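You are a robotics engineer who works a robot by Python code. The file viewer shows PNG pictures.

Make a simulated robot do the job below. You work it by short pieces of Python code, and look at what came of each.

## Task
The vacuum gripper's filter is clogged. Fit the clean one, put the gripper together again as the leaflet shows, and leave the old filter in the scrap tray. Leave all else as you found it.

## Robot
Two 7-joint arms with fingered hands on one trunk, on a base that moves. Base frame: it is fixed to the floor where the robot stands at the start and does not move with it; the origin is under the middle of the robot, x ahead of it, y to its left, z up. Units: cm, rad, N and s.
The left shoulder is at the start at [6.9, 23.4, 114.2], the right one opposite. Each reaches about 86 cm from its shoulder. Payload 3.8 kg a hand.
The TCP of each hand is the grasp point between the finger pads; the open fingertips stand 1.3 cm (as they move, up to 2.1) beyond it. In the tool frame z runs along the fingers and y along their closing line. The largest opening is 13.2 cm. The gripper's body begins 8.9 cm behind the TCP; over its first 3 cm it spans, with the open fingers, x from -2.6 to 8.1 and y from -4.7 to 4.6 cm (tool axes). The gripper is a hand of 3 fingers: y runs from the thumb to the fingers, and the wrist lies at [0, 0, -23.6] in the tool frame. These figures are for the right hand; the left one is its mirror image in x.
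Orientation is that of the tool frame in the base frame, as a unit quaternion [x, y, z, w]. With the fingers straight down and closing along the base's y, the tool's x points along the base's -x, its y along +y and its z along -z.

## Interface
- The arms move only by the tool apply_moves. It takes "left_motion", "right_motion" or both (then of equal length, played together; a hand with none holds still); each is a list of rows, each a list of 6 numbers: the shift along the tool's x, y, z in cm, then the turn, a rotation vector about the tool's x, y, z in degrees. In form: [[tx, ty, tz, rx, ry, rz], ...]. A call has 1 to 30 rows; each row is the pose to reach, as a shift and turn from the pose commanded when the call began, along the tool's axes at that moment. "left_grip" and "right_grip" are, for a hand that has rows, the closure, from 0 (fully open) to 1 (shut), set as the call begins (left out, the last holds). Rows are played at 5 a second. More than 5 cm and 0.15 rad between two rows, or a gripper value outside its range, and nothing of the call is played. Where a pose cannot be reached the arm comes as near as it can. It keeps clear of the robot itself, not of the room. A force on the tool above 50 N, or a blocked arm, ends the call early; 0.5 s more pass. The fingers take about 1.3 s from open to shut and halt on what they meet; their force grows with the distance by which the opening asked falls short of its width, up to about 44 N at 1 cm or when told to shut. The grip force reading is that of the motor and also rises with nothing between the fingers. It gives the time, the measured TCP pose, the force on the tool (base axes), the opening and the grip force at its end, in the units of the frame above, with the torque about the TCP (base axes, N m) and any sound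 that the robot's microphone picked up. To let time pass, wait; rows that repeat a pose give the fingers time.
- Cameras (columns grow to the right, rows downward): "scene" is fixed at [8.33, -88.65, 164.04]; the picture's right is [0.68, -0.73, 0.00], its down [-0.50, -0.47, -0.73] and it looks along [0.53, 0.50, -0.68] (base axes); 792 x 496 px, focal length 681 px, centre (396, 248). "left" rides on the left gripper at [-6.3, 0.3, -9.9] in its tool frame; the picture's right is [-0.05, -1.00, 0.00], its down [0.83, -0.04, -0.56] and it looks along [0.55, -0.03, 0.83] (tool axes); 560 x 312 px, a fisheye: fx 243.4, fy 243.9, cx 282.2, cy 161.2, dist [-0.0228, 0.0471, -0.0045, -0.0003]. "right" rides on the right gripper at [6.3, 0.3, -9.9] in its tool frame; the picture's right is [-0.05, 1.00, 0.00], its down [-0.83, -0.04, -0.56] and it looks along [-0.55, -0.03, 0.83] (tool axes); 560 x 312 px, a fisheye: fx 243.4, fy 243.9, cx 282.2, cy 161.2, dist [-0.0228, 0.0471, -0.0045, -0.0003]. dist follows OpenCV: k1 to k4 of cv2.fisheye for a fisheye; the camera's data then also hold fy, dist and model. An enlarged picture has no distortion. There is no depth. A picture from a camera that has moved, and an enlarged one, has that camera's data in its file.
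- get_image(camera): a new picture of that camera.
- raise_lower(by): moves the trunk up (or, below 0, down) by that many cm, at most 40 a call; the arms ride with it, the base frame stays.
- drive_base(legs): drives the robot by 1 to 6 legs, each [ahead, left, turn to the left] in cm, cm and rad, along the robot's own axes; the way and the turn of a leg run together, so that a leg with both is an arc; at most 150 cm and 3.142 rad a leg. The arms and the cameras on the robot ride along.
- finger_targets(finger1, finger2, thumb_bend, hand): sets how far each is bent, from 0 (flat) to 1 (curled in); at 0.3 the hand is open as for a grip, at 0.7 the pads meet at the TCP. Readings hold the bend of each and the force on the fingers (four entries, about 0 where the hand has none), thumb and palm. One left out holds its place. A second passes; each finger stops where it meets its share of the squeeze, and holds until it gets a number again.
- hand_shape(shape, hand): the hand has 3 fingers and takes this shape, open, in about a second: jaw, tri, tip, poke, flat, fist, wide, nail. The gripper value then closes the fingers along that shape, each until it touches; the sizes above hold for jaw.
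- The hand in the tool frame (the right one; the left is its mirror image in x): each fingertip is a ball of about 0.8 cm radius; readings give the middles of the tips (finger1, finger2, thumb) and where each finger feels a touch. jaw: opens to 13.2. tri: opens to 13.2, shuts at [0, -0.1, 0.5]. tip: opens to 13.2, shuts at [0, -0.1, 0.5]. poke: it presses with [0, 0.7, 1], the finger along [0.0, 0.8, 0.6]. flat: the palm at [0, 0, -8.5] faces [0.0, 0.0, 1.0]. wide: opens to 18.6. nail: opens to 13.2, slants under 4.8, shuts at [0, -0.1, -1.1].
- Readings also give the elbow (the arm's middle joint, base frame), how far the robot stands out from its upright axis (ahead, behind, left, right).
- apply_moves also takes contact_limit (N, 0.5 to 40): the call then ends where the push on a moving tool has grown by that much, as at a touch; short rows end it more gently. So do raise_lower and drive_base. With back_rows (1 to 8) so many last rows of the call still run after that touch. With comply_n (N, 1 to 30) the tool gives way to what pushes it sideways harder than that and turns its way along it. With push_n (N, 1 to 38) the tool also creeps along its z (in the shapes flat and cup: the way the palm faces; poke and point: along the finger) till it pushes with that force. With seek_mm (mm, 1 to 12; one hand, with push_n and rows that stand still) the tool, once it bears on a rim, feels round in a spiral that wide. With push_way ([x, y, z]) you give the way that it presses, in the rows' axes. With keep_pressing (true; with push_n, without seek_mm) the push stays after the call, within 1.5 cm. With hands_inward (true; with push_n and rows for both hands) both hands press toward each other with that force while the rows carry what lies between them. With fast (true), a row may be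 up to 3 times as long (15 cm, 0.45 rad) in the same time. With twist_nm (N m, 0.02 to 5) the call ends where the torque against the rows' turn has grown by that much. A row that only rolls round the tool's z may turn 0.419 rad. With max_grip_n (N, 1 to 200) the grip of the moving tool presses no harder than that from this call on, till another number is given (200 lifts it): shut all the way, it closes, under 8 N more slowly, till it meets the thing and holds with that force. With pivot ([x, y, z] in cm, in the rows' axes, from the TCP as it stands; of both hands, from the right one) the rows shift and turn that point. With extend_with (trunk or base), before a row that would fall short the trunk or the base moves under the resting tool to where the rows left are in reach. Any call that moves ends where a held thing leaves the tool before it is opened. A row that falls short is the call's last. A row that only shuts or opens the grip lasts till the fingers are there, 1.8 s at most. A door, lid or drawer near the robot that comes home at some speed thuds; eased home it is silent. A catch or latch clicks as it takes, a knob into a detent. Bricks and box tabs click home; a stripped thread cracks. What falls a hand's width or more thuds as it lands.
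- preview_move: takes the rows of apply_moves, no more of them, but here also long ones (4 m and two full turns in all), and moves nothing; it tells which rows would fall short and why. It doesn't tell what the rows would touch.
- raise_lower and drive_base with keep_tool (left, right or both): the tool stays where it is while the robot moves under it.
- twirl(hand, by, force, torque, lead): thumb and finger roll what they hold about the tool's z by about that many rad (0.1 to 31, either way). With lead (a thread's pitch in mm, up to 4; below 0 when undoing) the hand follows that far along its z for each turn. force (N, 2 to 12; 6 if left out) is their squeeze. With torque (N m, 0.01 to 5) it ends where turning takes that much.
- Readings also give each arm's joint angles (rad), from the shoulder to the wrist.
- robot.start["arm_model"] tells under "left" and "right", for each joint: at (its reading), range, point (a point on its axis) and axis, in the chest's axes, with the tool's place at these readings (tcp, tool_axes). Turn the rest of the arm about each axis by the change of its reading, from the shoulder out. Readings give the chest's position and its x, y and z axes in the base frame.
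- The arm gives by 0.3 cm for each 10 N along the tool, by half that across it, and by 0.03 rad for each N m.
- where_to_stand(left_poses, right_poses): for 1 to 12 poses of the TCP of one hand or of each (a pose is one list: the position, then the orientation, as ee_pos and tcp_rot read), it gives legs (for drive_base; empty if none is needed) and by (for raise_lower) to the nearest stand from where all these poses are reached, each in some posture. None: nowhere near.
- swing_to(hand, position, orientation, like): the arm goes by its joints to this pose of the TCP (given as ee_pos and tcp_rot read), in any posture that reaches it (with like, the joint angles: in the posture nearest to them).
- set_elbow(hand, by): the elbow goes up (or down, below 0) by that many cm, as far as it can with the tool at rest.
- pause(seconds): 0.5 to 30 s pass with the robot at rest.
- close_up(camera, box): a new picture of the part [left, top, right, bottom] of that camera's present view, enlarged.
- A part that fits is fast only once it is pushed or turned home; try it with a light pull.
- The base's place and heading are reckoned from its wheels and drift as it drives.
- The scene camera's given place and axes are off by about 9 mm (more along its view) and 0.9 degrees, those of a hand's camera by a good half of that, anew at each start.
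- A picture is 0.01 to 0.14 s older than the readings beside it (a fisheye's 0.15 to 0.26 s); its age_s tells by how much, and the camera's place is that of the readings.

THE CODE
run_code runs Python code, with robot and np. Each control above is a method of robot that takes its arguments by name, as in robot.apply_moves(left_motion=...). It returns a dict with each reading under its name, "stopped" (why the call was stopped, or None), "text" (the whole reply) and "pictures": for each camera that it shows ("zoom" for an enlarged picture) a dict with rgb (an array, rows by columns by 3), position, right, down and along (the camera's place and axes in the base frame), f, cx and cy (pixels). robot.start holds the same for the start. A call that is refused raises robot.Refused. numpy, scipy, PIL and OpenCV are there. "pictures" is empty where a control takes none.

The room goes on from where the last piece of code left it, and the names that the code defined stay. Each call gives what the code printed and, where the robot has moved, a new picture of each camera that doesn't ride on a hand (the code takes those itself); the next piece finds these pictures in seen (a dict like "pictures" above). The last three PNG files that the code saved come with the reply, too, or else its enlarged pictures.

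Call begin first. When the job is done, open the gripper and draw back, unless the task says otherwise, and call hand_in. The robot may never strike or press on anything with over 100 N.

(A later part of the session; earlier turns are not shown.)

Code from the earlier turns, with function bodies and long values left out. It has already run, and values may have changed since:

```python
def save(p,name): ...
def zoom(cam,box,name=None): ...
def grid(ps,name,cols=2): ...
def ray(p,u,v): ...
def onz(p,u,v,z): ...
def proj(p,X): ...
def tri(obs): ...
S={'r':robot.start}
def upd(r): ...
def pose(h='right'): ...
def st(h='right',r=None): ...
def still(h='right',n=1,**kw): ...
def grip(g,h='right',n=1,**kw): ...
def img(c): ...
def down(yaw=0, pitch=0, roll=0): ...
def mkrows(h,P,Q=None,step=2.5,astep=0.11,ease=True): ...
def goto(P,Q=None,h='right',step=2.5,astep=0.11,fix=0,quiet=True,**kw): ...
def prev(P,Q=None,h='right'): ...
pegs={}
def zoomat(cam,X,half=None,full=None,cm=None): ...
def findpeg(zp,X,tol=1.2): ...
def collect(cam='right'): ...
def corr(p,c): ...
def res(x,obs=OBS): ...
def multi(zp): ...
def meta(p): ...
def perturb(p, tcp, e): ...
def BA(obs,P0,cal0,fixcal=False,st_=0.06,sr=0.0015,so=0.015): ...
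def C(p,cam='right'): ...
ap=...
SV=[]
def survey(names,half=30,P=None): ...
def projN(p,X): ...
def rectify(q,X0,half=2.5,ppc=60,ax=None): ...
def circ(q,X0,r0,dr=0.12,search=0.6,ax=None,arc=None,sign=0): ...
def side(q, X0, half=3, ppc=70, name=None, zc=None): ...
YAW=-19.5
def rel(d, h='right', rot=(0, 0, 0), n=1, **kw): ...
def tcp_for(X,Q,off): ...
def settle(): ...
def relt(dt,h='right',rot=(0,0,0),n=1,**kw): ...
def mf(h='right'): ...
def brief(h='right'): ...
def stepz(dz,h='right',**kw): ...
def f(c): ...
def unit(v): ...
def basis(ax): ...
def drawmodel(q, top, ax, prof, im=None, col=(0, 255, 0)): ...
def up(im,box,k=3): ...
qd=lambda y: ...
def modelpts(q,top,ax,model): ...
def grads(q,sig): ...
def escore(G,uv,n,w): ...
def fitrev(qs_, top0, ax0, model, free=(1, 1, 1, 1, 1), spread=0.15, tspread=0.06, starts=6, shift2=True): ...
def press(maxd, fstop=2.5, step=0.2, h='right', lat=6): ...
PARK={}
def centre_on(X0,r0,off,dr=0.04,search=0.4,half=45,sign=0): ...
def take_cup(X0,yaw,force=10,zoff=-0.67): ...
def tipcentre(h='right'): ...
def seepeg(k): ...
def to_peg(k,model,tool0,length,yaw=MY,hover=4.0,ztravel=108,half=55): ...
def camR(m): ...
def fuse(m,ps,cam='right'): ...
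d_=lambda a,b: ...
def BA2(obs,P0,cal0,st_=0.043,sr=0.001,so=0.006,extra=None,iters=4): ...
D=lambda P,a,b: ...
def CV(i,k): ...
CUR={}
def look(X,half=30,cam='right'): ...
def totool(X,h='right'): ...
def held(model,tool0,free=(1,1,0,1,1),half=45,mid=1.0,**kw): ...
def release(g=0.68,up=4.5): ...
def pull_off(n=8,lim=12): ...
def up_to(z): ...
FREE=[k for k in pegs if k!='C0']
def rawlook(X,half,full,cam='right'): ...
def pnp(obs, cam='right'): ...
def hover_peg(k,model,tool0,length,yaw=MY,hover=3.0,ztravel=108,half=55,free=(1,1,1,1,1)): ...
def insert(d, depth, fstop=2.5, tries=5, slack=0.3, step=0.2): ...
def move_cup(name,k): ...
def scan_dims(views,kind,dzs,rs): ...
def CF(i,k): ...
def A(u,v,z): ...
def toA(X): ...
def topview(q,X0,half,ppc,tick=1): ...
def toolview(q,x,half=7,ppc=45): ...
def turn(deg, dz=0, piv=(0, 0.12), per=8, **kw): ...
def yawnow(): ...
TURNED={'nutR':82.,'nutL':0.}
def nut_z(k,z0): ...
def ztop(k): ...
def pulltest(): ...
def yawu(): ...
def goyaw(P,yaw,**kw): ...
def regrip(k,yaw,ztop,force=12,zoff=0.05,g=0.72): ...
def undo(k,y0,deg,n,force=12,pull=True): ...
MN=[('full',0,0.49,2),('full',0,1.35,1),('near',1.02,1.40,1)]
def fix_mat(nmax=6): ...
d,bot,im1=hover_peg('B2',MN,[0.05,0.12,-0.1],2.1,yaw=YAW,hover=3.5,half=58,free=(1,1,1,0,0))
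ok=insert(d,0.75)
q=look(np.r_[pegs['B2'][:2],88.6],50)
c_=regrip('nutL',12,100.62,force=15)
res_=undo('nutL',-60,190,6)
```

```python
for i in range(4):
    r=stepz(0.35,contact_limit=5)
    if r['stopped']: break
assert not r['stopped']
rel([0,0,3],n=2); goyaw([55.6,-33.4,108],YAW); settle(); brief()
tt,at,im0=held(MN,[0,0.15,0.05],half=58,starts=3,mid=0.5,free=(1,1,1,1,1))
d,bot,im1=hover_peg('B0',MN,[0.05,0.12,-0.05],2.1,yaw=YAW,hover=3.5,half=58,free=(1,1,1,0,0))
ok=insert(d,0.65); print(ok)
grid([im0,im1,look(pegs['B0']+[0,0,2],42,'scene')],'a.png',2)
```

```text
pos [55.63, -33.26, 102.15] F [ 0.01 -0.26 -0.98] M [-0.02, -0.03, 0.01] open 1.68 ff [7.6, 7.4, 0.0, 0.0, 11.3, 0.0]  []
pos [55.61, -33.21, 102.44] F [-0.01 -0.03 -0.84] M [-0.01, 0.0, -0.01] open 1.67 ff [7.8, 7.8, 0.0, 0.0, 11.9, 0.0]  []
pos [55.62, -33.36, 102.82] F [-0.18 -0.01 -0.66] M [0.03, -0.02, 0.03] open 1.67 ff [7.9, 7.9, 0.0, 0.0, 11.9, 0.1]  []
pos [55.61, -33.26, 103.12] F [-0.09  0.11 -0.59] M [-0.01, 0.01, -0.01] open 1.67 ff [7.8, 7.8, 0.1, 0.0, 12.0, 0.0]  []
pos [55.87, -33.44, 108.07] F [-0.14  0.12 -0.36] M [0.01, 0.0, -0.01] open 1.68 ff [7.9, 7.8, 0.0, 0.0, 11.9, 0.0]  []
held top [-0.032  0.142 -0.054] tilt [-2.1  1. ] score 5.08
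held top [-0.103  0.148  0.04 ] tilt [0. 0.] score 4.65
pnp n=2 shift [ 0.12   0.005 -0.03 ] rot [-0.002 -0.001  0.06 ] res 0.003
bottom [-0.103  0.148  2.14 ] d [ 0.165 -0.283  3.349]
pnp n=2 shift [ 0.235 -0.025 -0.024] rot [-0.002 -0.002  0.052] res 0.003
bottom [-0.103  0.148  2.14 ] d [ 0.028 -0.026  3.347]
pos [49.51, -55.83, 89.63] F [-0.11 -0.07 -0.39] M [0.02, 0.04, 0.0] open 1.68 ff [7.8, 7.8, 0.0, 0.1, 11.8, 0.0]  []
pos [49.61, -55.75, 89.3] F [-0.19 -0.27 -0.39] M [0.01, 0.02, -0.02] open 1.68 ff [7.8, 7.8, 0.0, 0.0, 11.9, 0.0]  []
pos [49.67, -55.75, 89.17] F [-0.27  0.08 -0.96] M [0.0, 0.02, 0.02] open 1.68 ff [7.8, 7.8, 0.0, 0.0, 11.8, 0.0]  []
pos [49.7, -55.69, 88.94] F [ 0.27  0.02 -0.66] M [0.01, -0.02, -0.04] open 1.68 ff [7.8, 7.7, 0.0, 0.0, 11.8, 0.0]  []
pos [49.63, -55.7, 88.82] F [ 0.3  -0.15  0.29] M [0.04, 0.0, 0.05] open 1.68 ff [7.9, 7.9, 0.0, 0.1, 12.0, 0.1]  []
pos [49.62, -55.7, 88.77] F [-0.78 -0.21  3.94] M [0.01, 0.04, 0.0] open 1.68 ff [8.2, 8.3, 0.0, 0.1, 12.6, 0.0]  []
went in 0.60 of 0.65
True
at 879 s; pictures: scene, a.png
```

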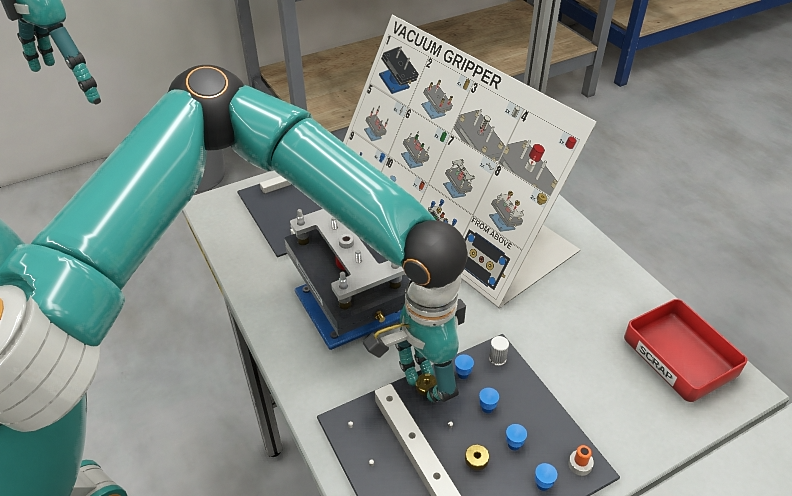

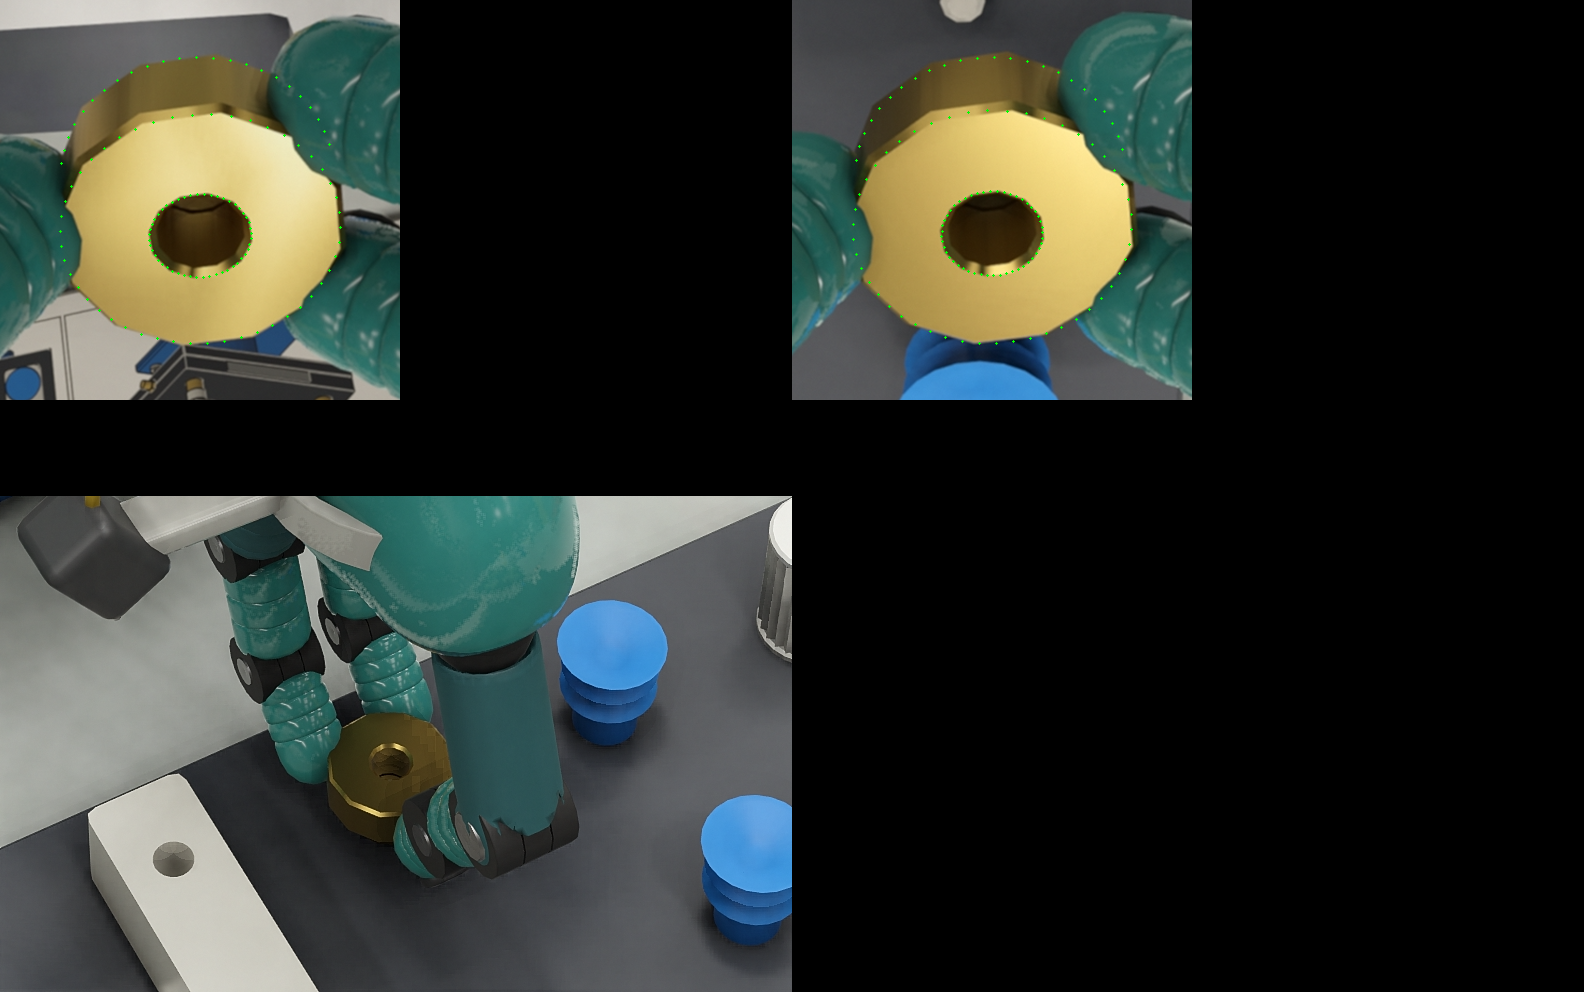

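```python
stepz(0.12); release(0.68); FREE.remove('B0'); up_to(108)
PY=YAW+90
goyaw(A(0,-2,109),PY); grip(0.0); settle()
qa=look(A(0,0,98.55),130); ia=topview(qa,A(0,0,98.55),10,45)
print(prev(A(0,23.7,104),down(PY))); 
goto(A(0,22,108)); goto(A(0,23.7,101),down(PY)); settle(); st(); print(S['r']['right_joint angles'])
qb=look(A(0,23.7,88),140); ib=topview(qb,A(0,23.7,87.9),11,41)
grid([ia,ib],'a.png'); grid([img('right'),look(A(0,23.7,88),60,'scene')],'b.png')
```

```text
pos [49.62, -55.7, 88.78] F [-0.59  0.12  3.3 ] M [0.0, -0.05, 0.01] open 1.68 ff [8.1, 8.3, 0.0, 0.0, 12.5, 0.0]  []
pos [49.46, -55.72, 88.6] F [-0.02 -0.23 -0.08] M [0.01, 0.0, 0.0] open 4.11 ff [0.0, 0.0, 0.1, 0.0, 0.0, 0.0]  []
every row is in reach
right fingertips at the last pose, as now bent (base frame): [[54.9, -13.4, 103.4], [55.7, -11.2, 103.4], [69.3, -17.3, 103.5]]
t=895.5 right pos [62.21, -14.64, 101.14] yaw 70.6 zax [ 0.     0.003 -1.   ] F [-0.7, 0.3, 0.2] M [-0.01, -0.01, -0.01] open 13.08 gf 0.0 ff [0.1, 0.1, 0.0, 0.1, 0.0, 0.0] tips [[1.23, 7.4, 0.6], [-1.25, 7.41, 0.47], [0.01, -7.51, 0.39]]  
[2.587, -0.408, 2.377, 1.154, 1.271, 1.559, 0.204]
at 895 s; pictures: scene, a.png, b.png
```

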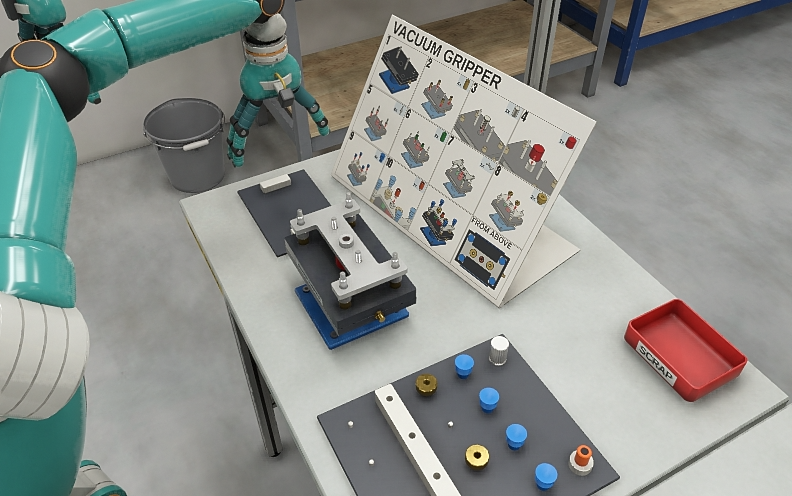

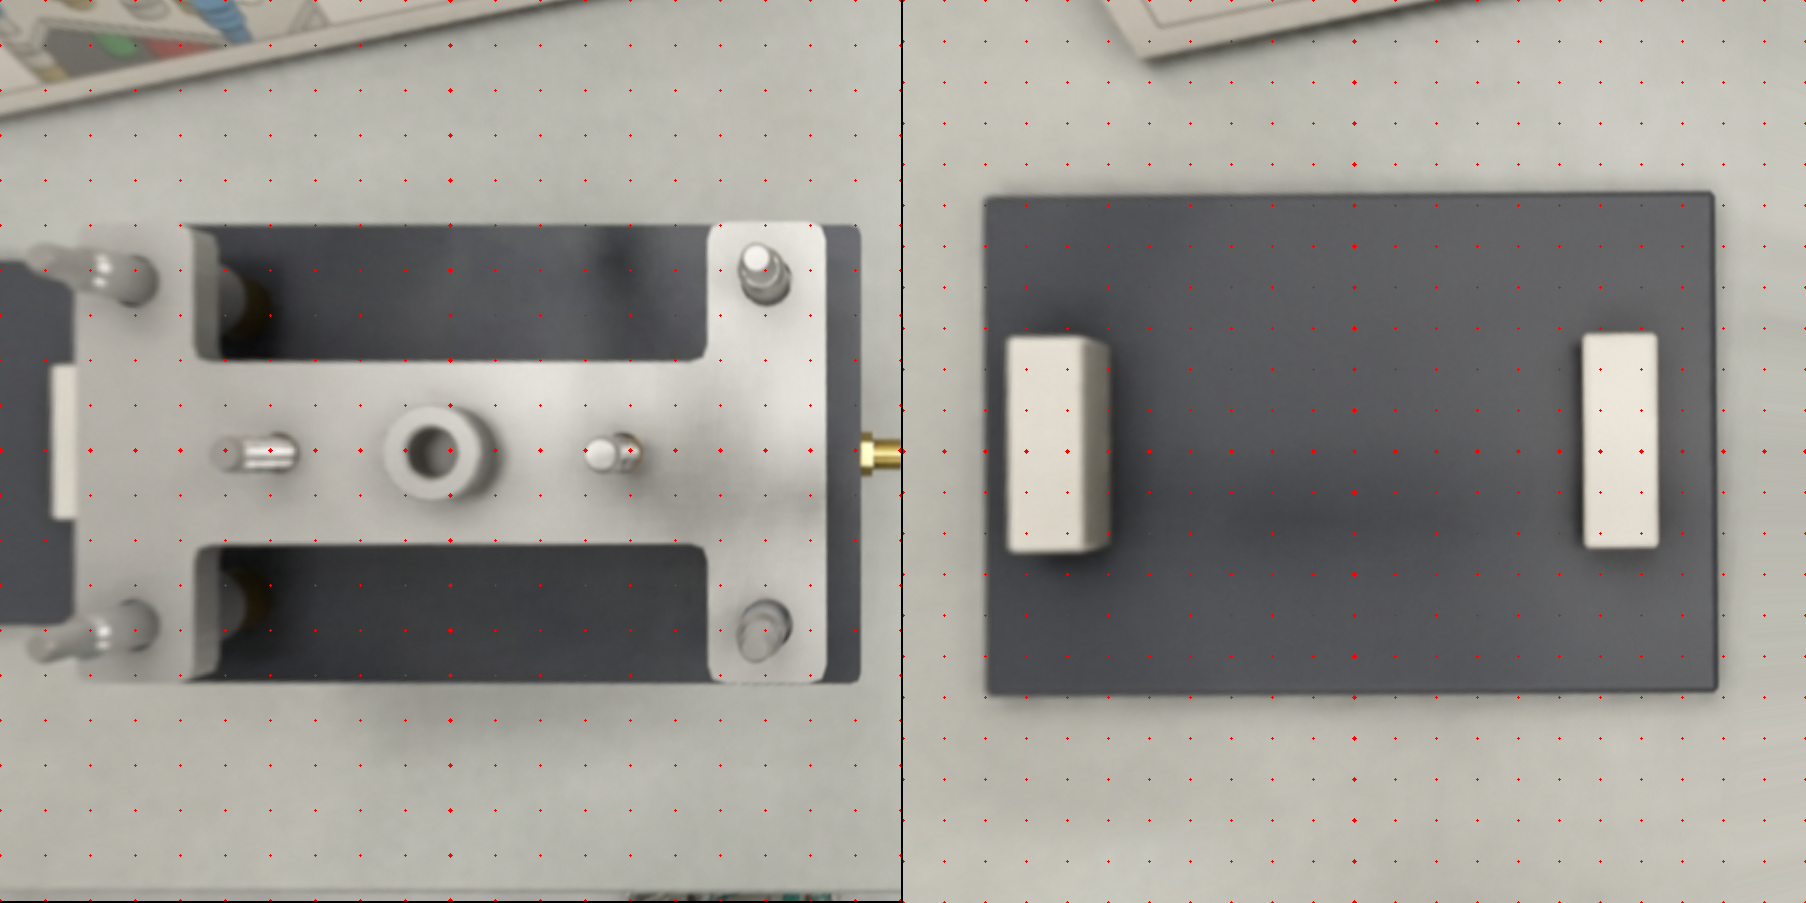

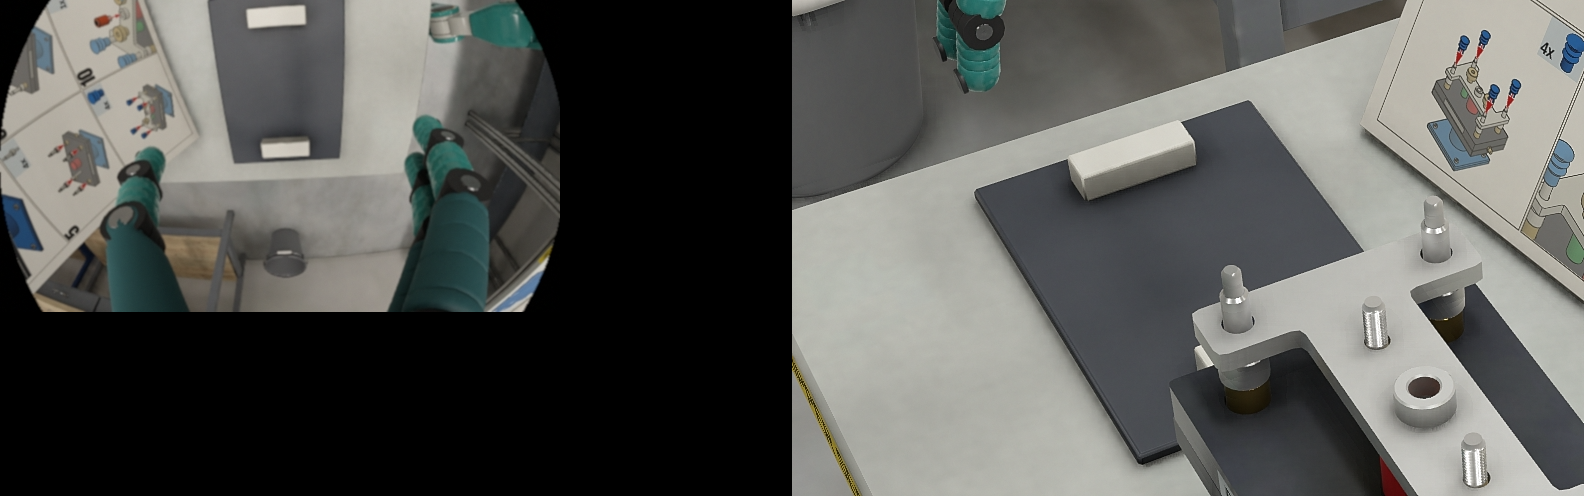

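```python
REST=A(0.2,24.2,0)
print(prev(REST+[0,0,88.8],down(PY)))
goto(A(0,20,108)); goto(A(0,0,106),down(PY)); grip(0.55); settle(); st()
Xb=ap['boss']
def see_boss(X0,half=45):
    q=look(X0,half); 
    top,ax,sc_,sh,ims=fitrev([q],X0,[0,0,1],MB,free=(1,1,0,0,0),starts=2); return top,sc_,ims[0]
vs=[(C(fuse(SV[i][0]['boss'],SV[i][1])),None) for i in (4,5)]
MB=[('full',0,0.6),('full',0,0.95),('near',1.0,1.05)]
top,sc_,im=see_boss(Xb); print(top-Xb,sc_)
off=np.array([0,0.0,-0.92])   # boss top in the tool frame: tips at mid-thickness
d=totool(top)-off; print(d)
r=relt(d-[0,0,1.5],n=5,contact_limit=4); settle()
top,sc_,im2=see_boss(Xb); d=totool(top)-off; print(top-Xb,sc_,d)
r=relt(d,n=3,contact_limit=4); settle(); st()
grid([im,im2,look(A(0,0,98.5),42,'scene'),img('right')],'a.png')
```

```text
right hand would fall short: row 3 (row 3: joint 2, 3 at its end (1 is at the shoulder); short by 2.1 cm and 0.0 rad; another posture of the arm reaches the last pose; with extend_with the robot looks for a place from which the rows are in reach)
right fingertips at the last pose, as now bent (base frame): [[55.3, -12.9, 88.2], [56.2, -10.6, 88.2], [69.8, -16.7, 88.3]]
t=901.5 right pos [54.74, -36.92, 106.12] yaw 70.2 zax [-0.003  0.    -1.   ] F [0.3, -0.4, 0.1] M [-0.05, 0.0, 0.01] open 5.9 gf 0.1 ff [0.1, 0.0, 0.1, 0.0, 0.1, 0.1] tips [[1.15, 3.78, 0.49], [-1.18, 3.72, 0.52], [0.01, -3.87, 0.39]]  
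[-0.013  0.025  0.   ] 2.186197350148915
[0.096 0.317 7.411]
[-0.064  0.148  0.   ] 2.183030228259525 [-0.048 -0.075  1.434]
t=906.4 right pos [54.36, -36.76, 98.61] yaw 70.2 zax [-0.003  0.    -1.   ] F [-0.4, -0.4, 0.7] M [-0.02, 0.01, -0.03] open 5.9 gf 0.1 ff [0.0, 0.0, 0.0, 0.0, 0.0, 0.0] tips [[1.15, 3.78, 0.49], [-1.18, 3.72, 0.52], [0.01, -3.87, 0.39]]
at 906 s; pictures: scene, a.png
```

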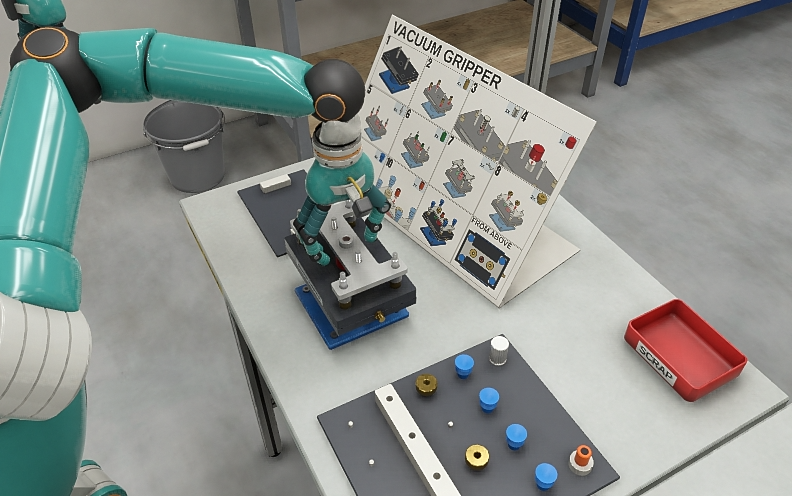

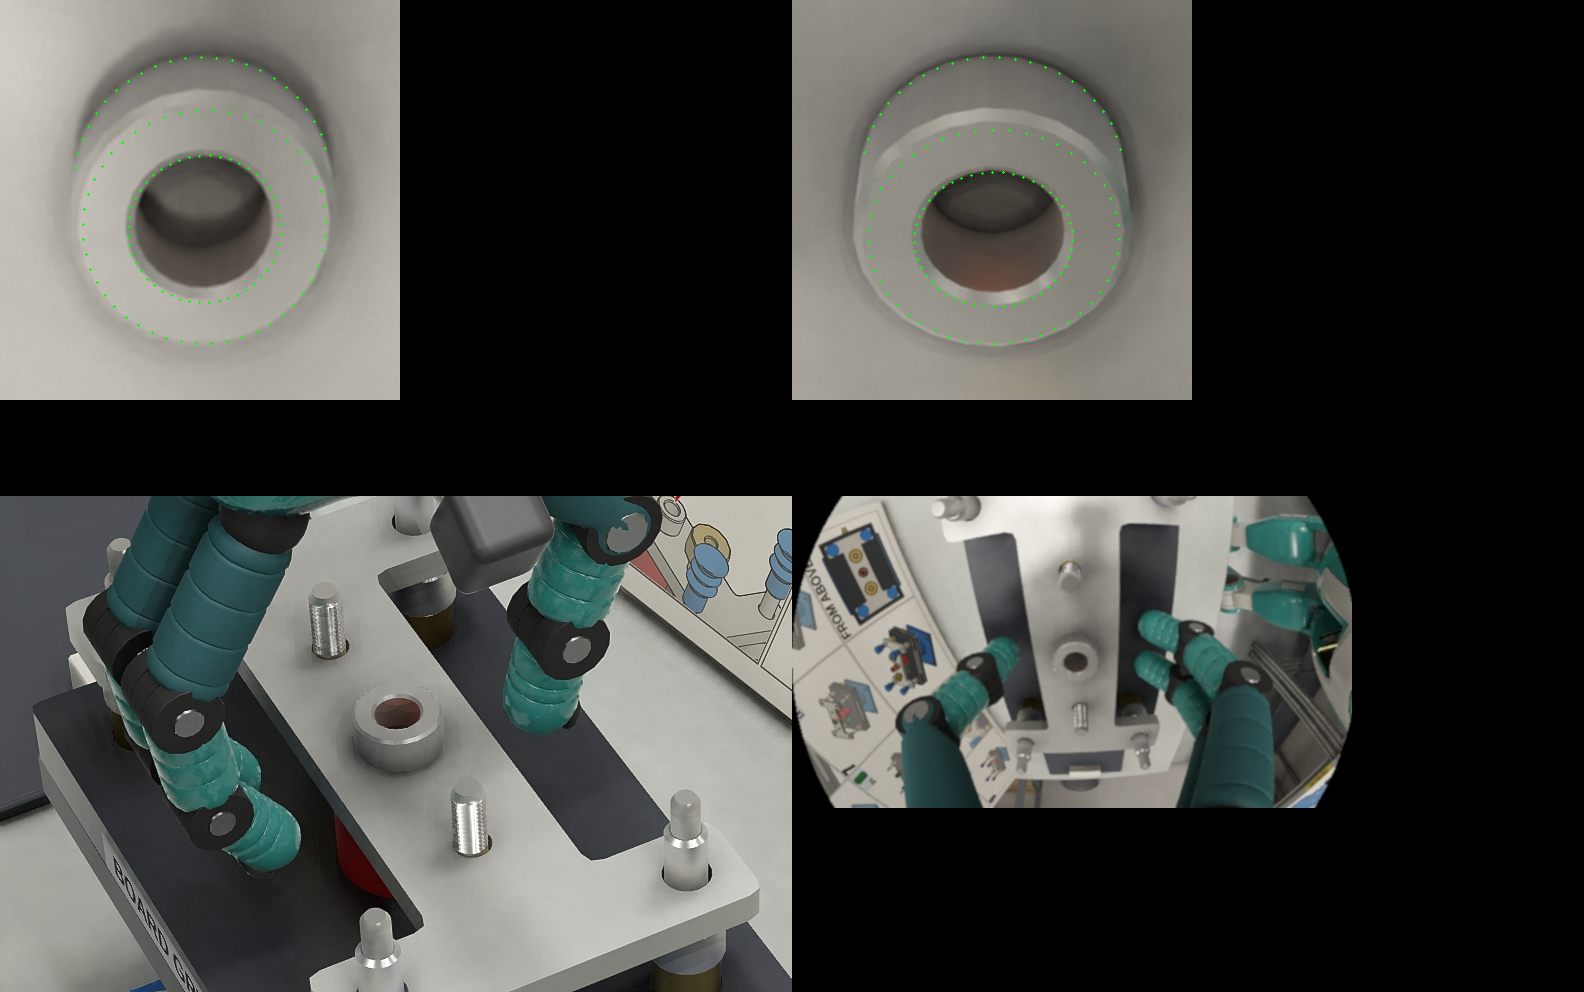

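```python
goto(A(0,0,107)); goto(A(0.2,22,107)); goto(REST+[0,0,102],down(PY)); print(S['r']['right_joint angles'],S['r']['chest position'],S['r']['trunk travel left (down, up)'])
r=upd(robot.raise_lower(by=-7)); st(); print(r['right_joint angles'],r['chest position'],r['chest axes'],r['left_ee_pos'],r['trunk travel left (down, up)'])
print(prev(REST+[0,0,88.6],down(PY)))
print(prev(REST+[0,0,105],down(PY)))
print(prev(A(0,0,105),down(PY)))
```

```text
[2.569, -0.401, 2.302, 1.094, 1.299, 1.62, 0.234] [9.11, -15.05, 112.99] [-42.9, 5.3]
t=912.8 right pos [62.77, -14.09, 95.13] yaw 70.6 zax [ 0.007  0.005 -1.   ] F [0.4, 0.6, -0.1] M [-0.03, -0.02, 0.0] open 5.9 gf 0.0 ff [0.1, 0.0, 0.1, 0.1, 0.1, 0.0] tips [[1.15, 3.78, 0.49], [-1.18, 3.72, 0.52], [0.01, -3.87, 0.39]]  
[2.803, -0.41, 2.382, 1.232, 1.239, 1.569, 0.194] [11.38, -15.12, 105.74] [[0.8809, -0.0017, -0.4733], [0.002, 1.0, 0.0], [0.4733, -0.0009, 0.8809]] [42.68, 8.77, 105.02] [-35.9, 12.3]
every row is in reach
right fingertips at the last pose, as now bent (base frame): [[58.6, -14.2, 88.1], [59.5, -12.0, 88.1], [66.3, -15.6, 88.2]]
every row is in reach
right fingertips at the last pose, as now bent (base frame): [[58.6, -14.1, 104.5], [59.5, -11.9, 104.5], [66.3, -15.5, 104.6]]
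every row is in reach
right fingertips at the last pose, as now bent (base frame): [[50.5, -36.9, 104.7], [51.3, -34.6, 104.6], [58.1, -38.3, 104.7]]
at 913 s; pictures: scene
```

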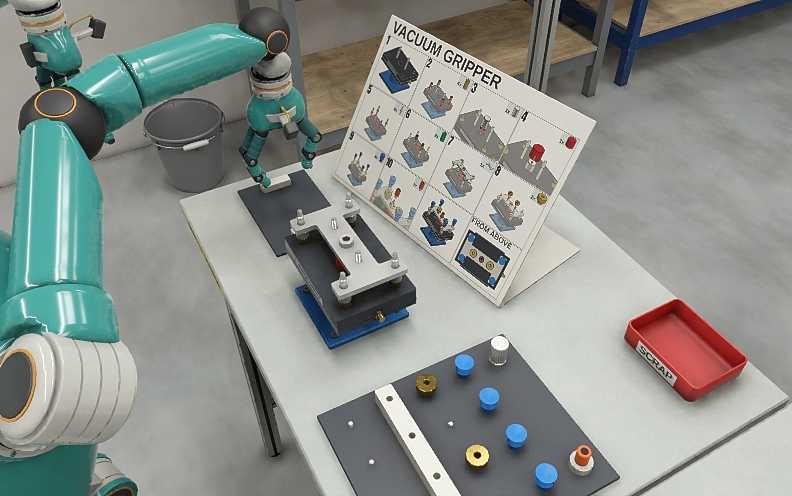

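```python
r=goto(REST+[0,0,89.2],down(PY),step=1.2,contact_limit=5); st(); print(r['right_joint angles'])
goto(REST+[0,0,95],down(PY)); upd(robot.raise_lower(by=7)); st()
goto(A(0.2,22,106)); goto(A(0,0,106),down(PY)); settle()
top,sc_,im=see_boss(Xb); d=totool(top)-off; print(top-Xb,sc_,d)
r=relt(d-[0,0,1.5],n=5,contact_limit=4); settle()
def fixrot(yaw):
    Rt=CUR['right'][1]; return np.degrees((Rt.inv()*down(yaw)).as_rotvec())
top,sc_,im2=see_boss(Xb); d=totool(top)-off; print(top-Xb,sc_,d,fixrot(PY))
r=relt(d,rot=fixrot(PY),n=3,contact_limit=4); settle(); st()
top,sc_,im2=see_boss(Xb); print(totool(top))
grip(1.0,max_grip_n=16); still(n=6); st(); print(S['r'].get('right_touch'),mf())
top,sc_,im3=see_boss(Xb); print(totool(top))
grid([im2,im3,look(A(0,0,98.5),42,'scene'),img('right')],'a.png')
```

```text
t=915.7 right pos [62.65, -14.15, 89.18] yaw 70.6 zax [-0.002 -0.001 -1.   ] F [0.6, -0.1, 0.4] M [0.02, -0.01, -0.02] open 5.9 gf 0.1 ff [0.0, 0.1, 0.0, 0.1, 0.0, 0.0] tips [[1.15, 3.78, 0.49], [-1.18, 3.72, 0.52], [0.01, -3.87, 0.39]]  
[2.789, -0.41, 2.541, 1.286, 1.189, 1.401, 0.192]
t=918.2 right pos [62.74, -14.35, 101.73] yaw 70.5 zax [-0.002 -0.004 -1.   ] F [-0.2, -0.5, 0.4] M [0.0, 0.0, 0.03] open 5.9 gf 0.0 ff [0.0, 0.0, 0.1, 0.0, 0.0, 0.0] tips [[1.15, 3.78, 0.49], [-1.18, 3.72, 0.52], [0.01, -3.87, 0.39]]  
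[-0.001  0.151  0.   ] 2.2484609959268957 [-0.147 -0.009  7.548]
[ 0.011 -0.009  0.   ] 2.1988546796239157 [-0.052  0.083  1.487] [0.278 0.115 0.059]
t=926.8 right pos [54.37, -36.89, 98.77] yaw 70.5 zax [ 0.003 -0.005 -1.   ] F [-0.5, -0.6, 0.7] M [0.02, 0.01, 0.0] open 5.9 gf 0.1 ff [0.0, 0.0, 0.0, 0.0, 0.1, 0.1] tips [[1.15, 3.78, 0.49], [-1.18, 3.72, 0.52], [0.01, -3.87, 0.39]]  
[-0.021  0.024 -0.815]
t=929.7 right pos [54.38, -36.9, 98.74] yaw 70.5 zax [ 0.003 -0.005 -1.   ] F [-0.3, 0.3, -0.1] M [0.03, 0.03, 0.01] open 3.52 gf 16.0 ff [7.4, 7.7, 0.1, 0.0, 15.0, 0.1] tips [[1.23, 2.57, 0.5], [-1.19, 2.64, 0.51], [-0.03, -2.46, 0.31]]  
[[1.21, 2.07, 0.44], [-1.25, 2.06, 0.46], [-0.03, -1.9, 0.37]] [ 0.32 -0.06  0.31]
[-0.015  0.072 -0.845]
at 930 s; pictures: scene, a.png
```

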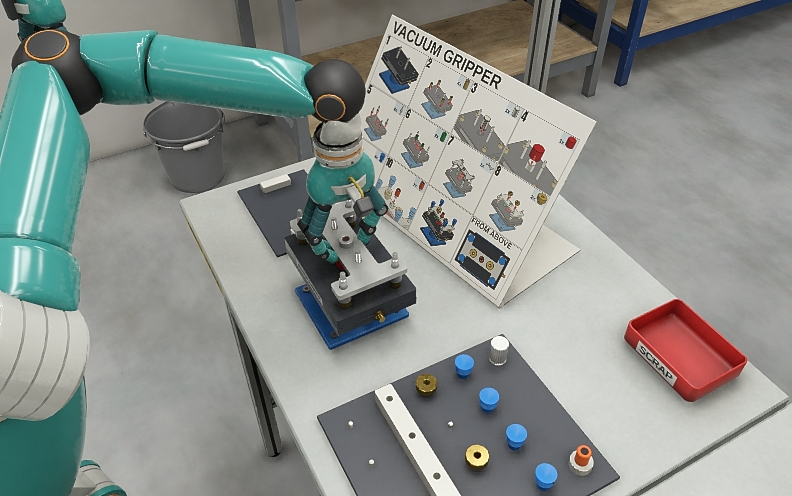

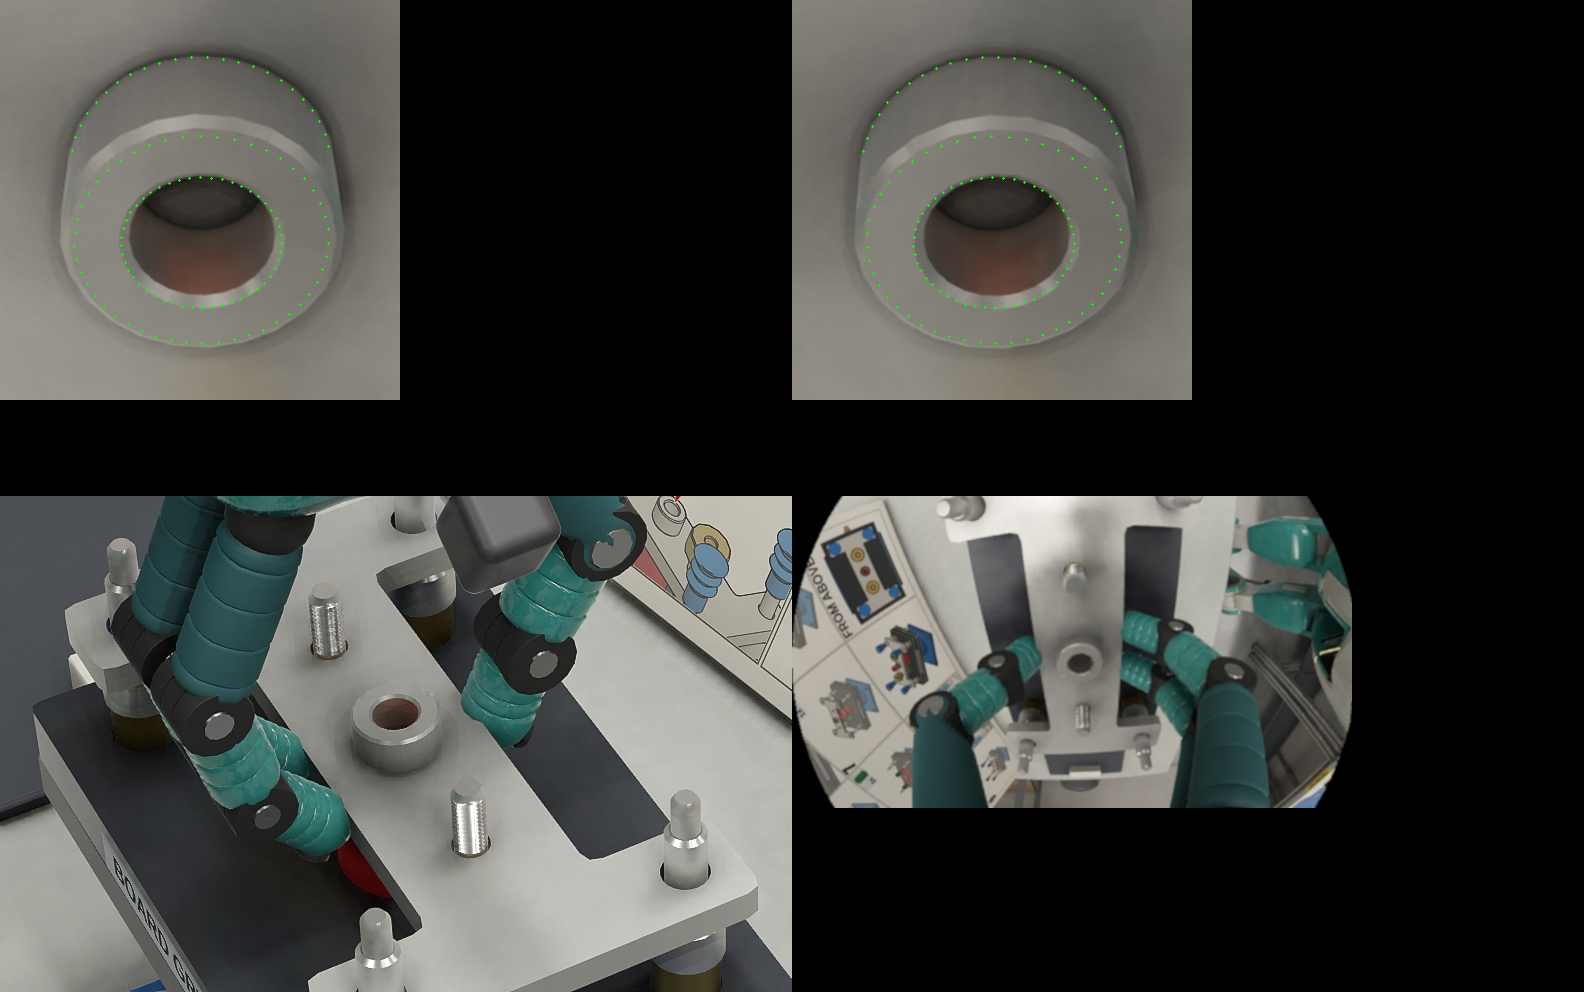

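```python
grip(0.62); relt([0,0,0.22]); settle()
grip(1.0,max_grip_n=18); still(n=6); st(); print(S['r'].get('right_touch'),mf())
top,sc_,im3=see_boss(Xb); print(totool(top))
def lift_easy(n,dz=0.25,lim=7):
    for i in range(n):
        F=mf(); c=np.r_[np.clip(F[:2]*0.025,-0.08,0.08)*(np.abs(F[:2])>0.7),dz]
        dt=pose()[1].inv().apply(c); r=upd(robot.apply_moves(right_motion=[list(map(float,np.r_[dt,0,0,0]))]*4,contact_limit=lim)); brief()
        if r['stopped']: return False
    return True
lift_easy(5)
grid([look(A(0,0,98.5),55,'scene'),img('right')],'a.png')
```

```text
t=934.4 right pos [54.42, -36.96, 98.37] yaw 70.5 zax [ 0.003 -0.005 -1.   ] F [-0.3, 0.5, -0.8] M [0.0, -0.04, 0.01] open 3.57 gf 18.1 ff [7.6, 8.5, 0.0, 0.1, 15.8, 0.1] tips [[1.19, 2.66, 0.54], [-1.2, 2.6, 0.48], [-0.05, -2.6, 0.36]]  
[[1.27, 2.03, 0.54], [-1.21, 2.04, 0.46], [0.04, -1.97, 0.44]] [-0.22  0.09 -0.31]
[ 0.24   0.017 -1.223]
pos [54.43, -36.83, 98.63] F [ 0.04  0.08 -0.68] M [0.01, -0.02, -0.01] open 3.57 ff [7.6, 8.4, 0.0, 0.1, 16.0, 0.0]  []
pos [54.4, -36.88, 98.84] F [-0.32  0.1  -1.9 ] M [0.0, -0.02, 0.0] open 3.57 ff [7.7, 8.6, 0.1, 0.1, 16.0, 0.0]  []
pos [54.53, -36.85, 99.09] F [-0.06  0.   -1.89] M [0.01, -0.02, 0.0] open 3.57 ff [7.6, 8.5, 0.0, 0.0, 16.0, 0.0]  []
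pos [54.38, -36.79, 99.39] F [ 0.05  0.01 -1.56] M [0.03, -0.01, 0.02] open 3.57 ff [7.6, 8.4, 0.1, 0.0, 16.0, 0.0]  []
pos [54.41, -36.78, 99.57] F [ 0.03 -0.17 -2.11] M [-0.01, 0.02, 0.01] open 3.57 ff [7.7, 8.4, 0.0, 0.0, 16.1, 0.0]  []
at 940 s; pictures: scene, a.png
```

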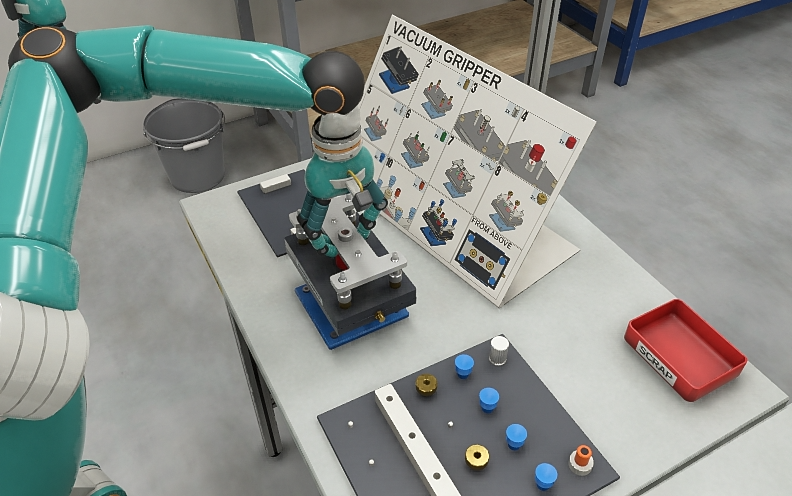

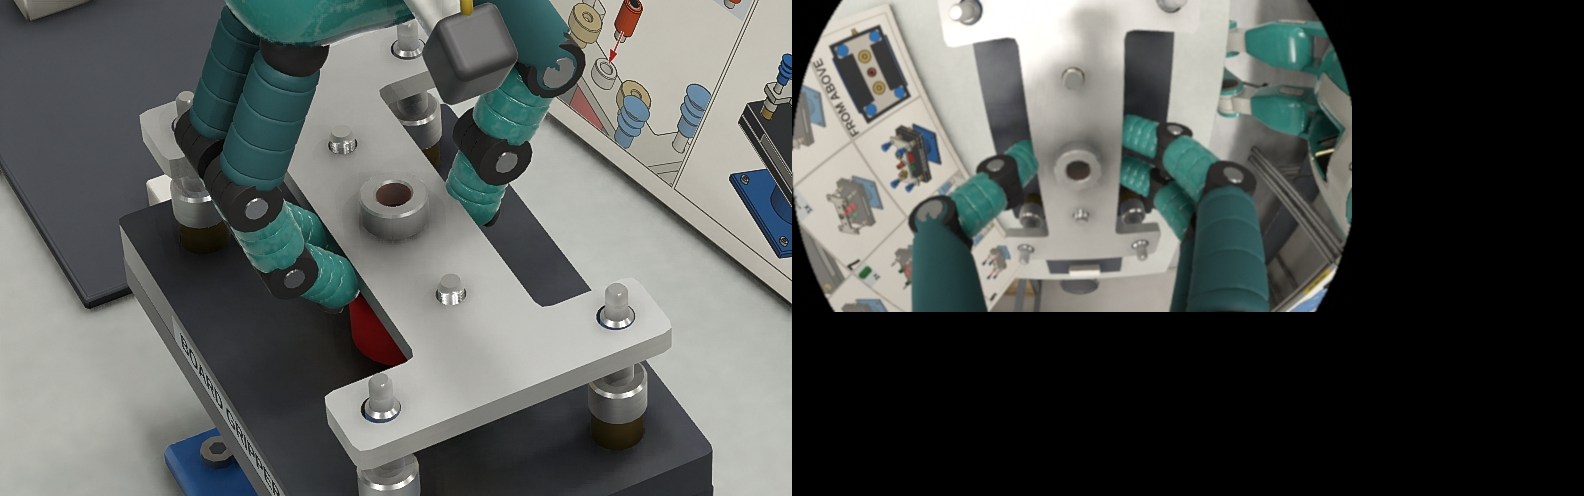

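```python
assert lift_easy(7,0.35)
rel([0,0,2.5],n=3,contact_limit=5); settle(); st()
i1=look(A(0,0,98.5),55,'scene'); f1=img('right')
PLREF=(look(A(0,0,103),140),pose())
goto(A(0,0,106),down(PY),step=1.5); goto(A(0.2,22,106),step=1.8); goto(REST+[0,0,102],down(PY),step=1.5)
r=upd(robot.raise_lower(by=-7)); st(); print(r['text'][-400:])
settle(); grid([i1,f1,look(REST+[0,0,92],60,'scene'),img('right')],'a.png')
```

```text
pos [54.36, -36.63, 100.04] F [ 0.65  0.94 -2.28] M [0.02, -0.05, 0.0] open 3.57 ff [7.6, 8.3, 0.0, 0.0, 16.3, 0.0]  []
pos [54.35, -36.77, 100.33] F [ 0.15  0.31 -2.15] M [0.01, -0.04, -0.01] open 3.57 ff [7.7, 8.6, 0.1, 0.1, 16.1, 0.2]  []
pos [54.35, -36.87, 100.87] F [ 0.07  0.29 -2.25] M [-0.02, -0.01, 0.01] open 3.57 ff [7.7, 8.5, 0.0, 0.1, 16.0, 0.0]  []
pos [54.25, -36.8, 101.21] F [-0.14 -0.14 -2.2 ] M [-0.01, 0.01, -0.01] open 3.57 ff [7.7, 8.4, 0.1, 0.0, 16.2, 0.0]  []
pos [54.26, -36.79, 101.39] F [-0.2   0.23 -2.03] M [-0.02, -0.02, 0.05] open 3.57 ff [7.7, 8.4, 0.0, 0.0, 16.2, 0.1]  []
pos [54.4, -36.98, 101.77] F [-0.07  0.04 -2.15] M [0.0, -0.01, 0.05] open 3.57 ff [7.7, 8.4, 0.0, 0.1, 16.1, 0.0]  []
pos [54.29, -36.81, 102.3] F [-0.17 -0.07 -1.94] M [0.0, 0.02, 0.03] open 3.57 ff [7.8, 8.4, 0.0, 0.0, 16.1, 0.0]  []
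t=949.8 right pos [54.4, -36.83, 104.58] yaw 70.5 zax [ 0.003 -0.005 -1.   ] F [-0.1, -0.3, -2.5] M [0.01, -0.03, -0.02] open 3.57 gf 18.2 ff [7.7, 8.4, 0.0, 0.0, 16.1, 0.0] tips [[1.19, 2.66, 0.54], [-1.25, 2.5, 0.49], [-0.05, -2.6, 0.36]]  
t=956.0 right pos [62.74, -14.25, 95.09] yaw 70.5 zax [ 0.002  0.001 -1.   ] F [-0.4, -0.8, -2.6] M [0.03, 0.0, 0.0] open 3.55 gf 18.5 ff [7.7, 8.3, 0.0, 0.0, 15.9, 0.0] tips [[1.19, 2.66, 0.54], [-1.25, 2.5, 0.49], [-0.05, -2.6, 0.36]]  
09, 2.03, 0.49], [-0.02, -2.04, 0.4]]
right_joint angles: [2.786, -0.412, 2.365, 1.225, 1.248, 1.581, 0.194]
right_elbow: [32.97, -12.35, 117.67]
trunk travel left (down, up): [-35.9, 12.3]
robot x, y, heading: [7.04, -15.47, -0.004]
stands out: [62.6, 28.0, 56.0, 31.2]
chest position: [11.23, -15.21, 105.98]
chest axes: [[0.8822, -0.0016, -0.4709], [0.0019, 1.0, 0.0001], [0.4709, -0.001, 0.8822]]
at 956 s; pictures: scene, a.png
```

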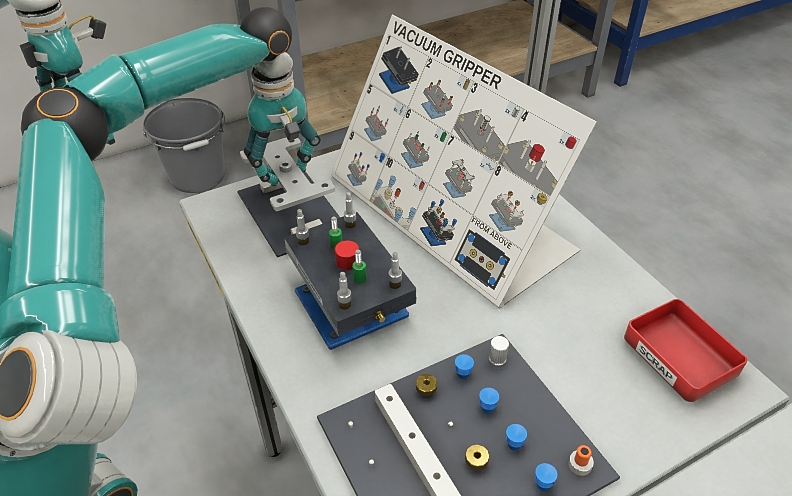

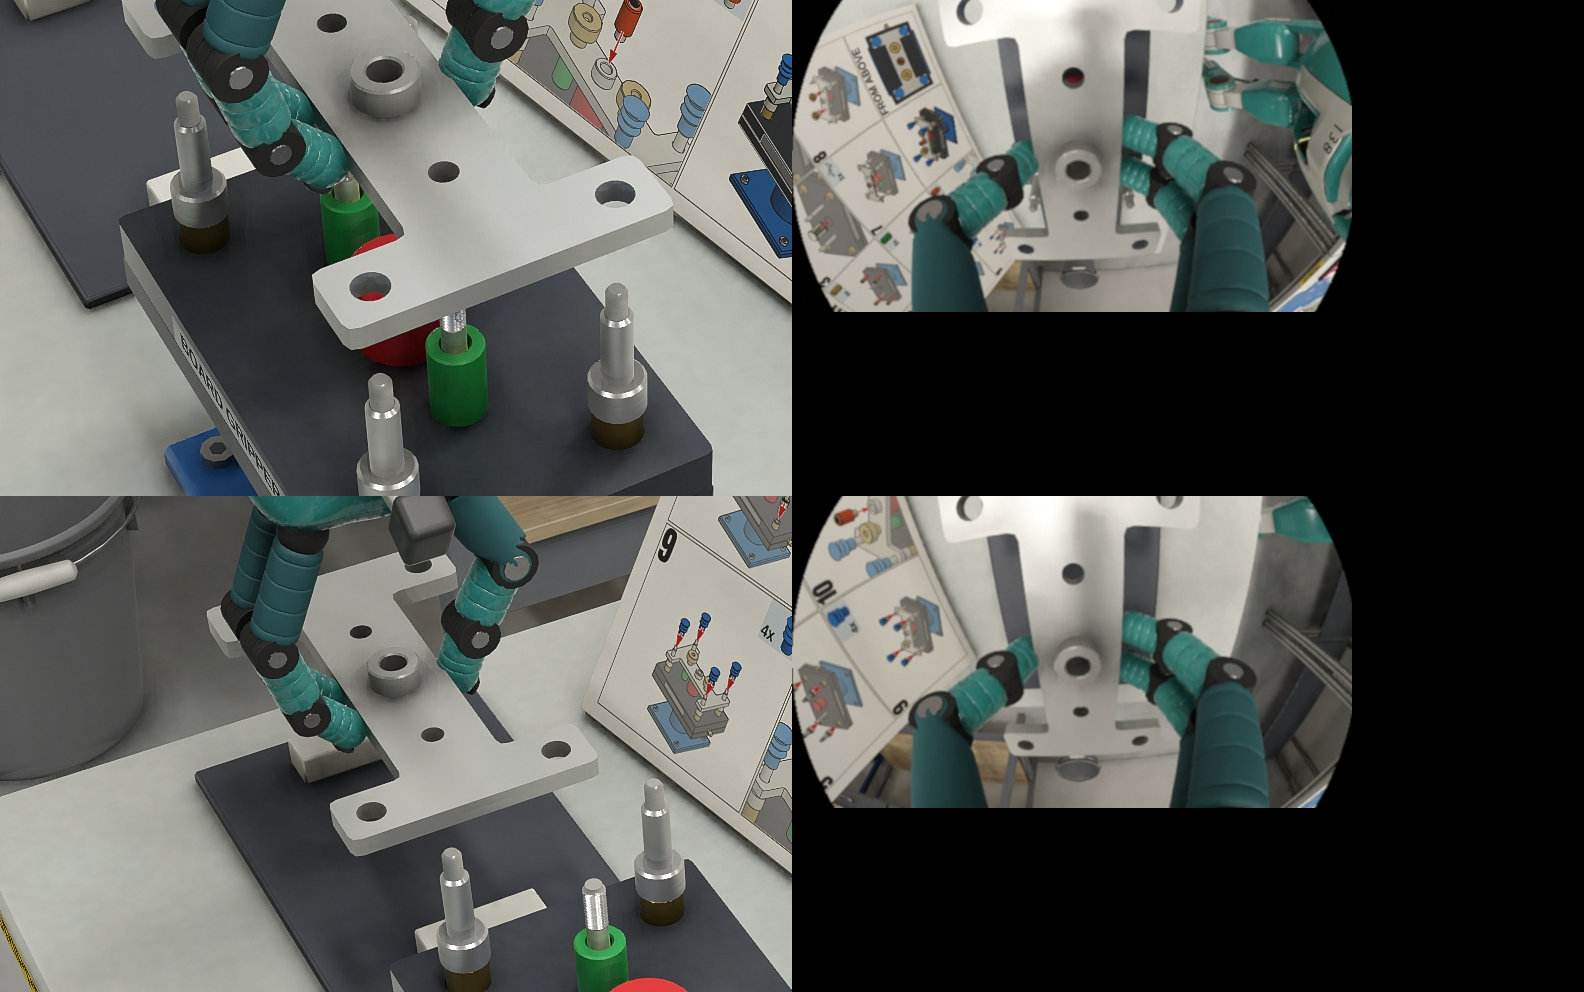

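```python
goto(REST+[0,0,89.5],down(PY),step=1.2,contact_limit=4); settle(); brief()
press(1.6,fstop=0.8)
grip(0.55); settle(); brief(); PARK['plate']=pose()
rel([0,0,6.3],n=5,contact_limit=4); settle()
qb=look(REST+[0,0,88.7],140); ib=topview(qb,REST+[0,0,88.7],11,41)
upd(robot.raise_lower(by=7)); goto(A(0.2,22,107)); goto(A(0,0,107),down(PY)); settle()
grid([ib,look(A(0,0,97),42,'scene')],'a.png')
```

```text
pos [62.71, -14.2, 89.63] F [ 0.33 -0.06 -1.74] M [-0.01, 0.01, 0.01] open 3.55 ff [7.6, 8.3, 0.0, 0.1, 15.9, 0.1]  []
pos [62.89, -14.11, 89.31] F [ 0.12 -0.13 -1.66] M [0.02, 0.02, 0.01] open 3.55 ff [7.6, 8.3, 0.0, 0.1, 15.9, 0.1]  []
pos [62.74, -14.25, 89.18] F [ 0.26 -0.15 -1.98] M [-0.04, 0.01, -0.01] open 3.55 ff [7.6, 8.2, 0.0, 0.0, 15.9, 0.0]  []
pos [62.85, -14.26, 88.79] F [-0.08  0.16 -2.02] M [-0.01, -0.01, 0.01] open 3.55 ff [7.6, 8.2, 0.0, 0.0, 16.0, 0.0]  []
pos [62.69, -14.13, 88.68] F [-0.02  0.14 -2.13] M [0.02, 0.01, 0.0] open 3.55 ff [7.7, 8.4, 0.0, 0.0, 15.9, 0.1]  []
pos [62.72, -14.21, 88.5] F [ 0.18 -0.3  -0.24] M [0.02, 0.0, -0.06] open 3.55 ff [7.6, 8.3, 0.0, 0.0, 16.1, 0.0]  []
pos [62.72, -14.22, 88.46] F [-0.37  0.51  3.45] M [0.0, 0.03, 0.0] open 3.55 ff [8.0, 8.9, 0.0, 0.0, 16.4, 0.0]  []
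pos [62.71, -14.22, 88.51] F [-0.46  0.55 -0.54] M [-0.01, 0.02, -0.01] open 5.88 ff [0.1, 0.1, 0.0, 0.0, 0.1, 0.1]  []
at 977 s; pictures: scene, a.png
```

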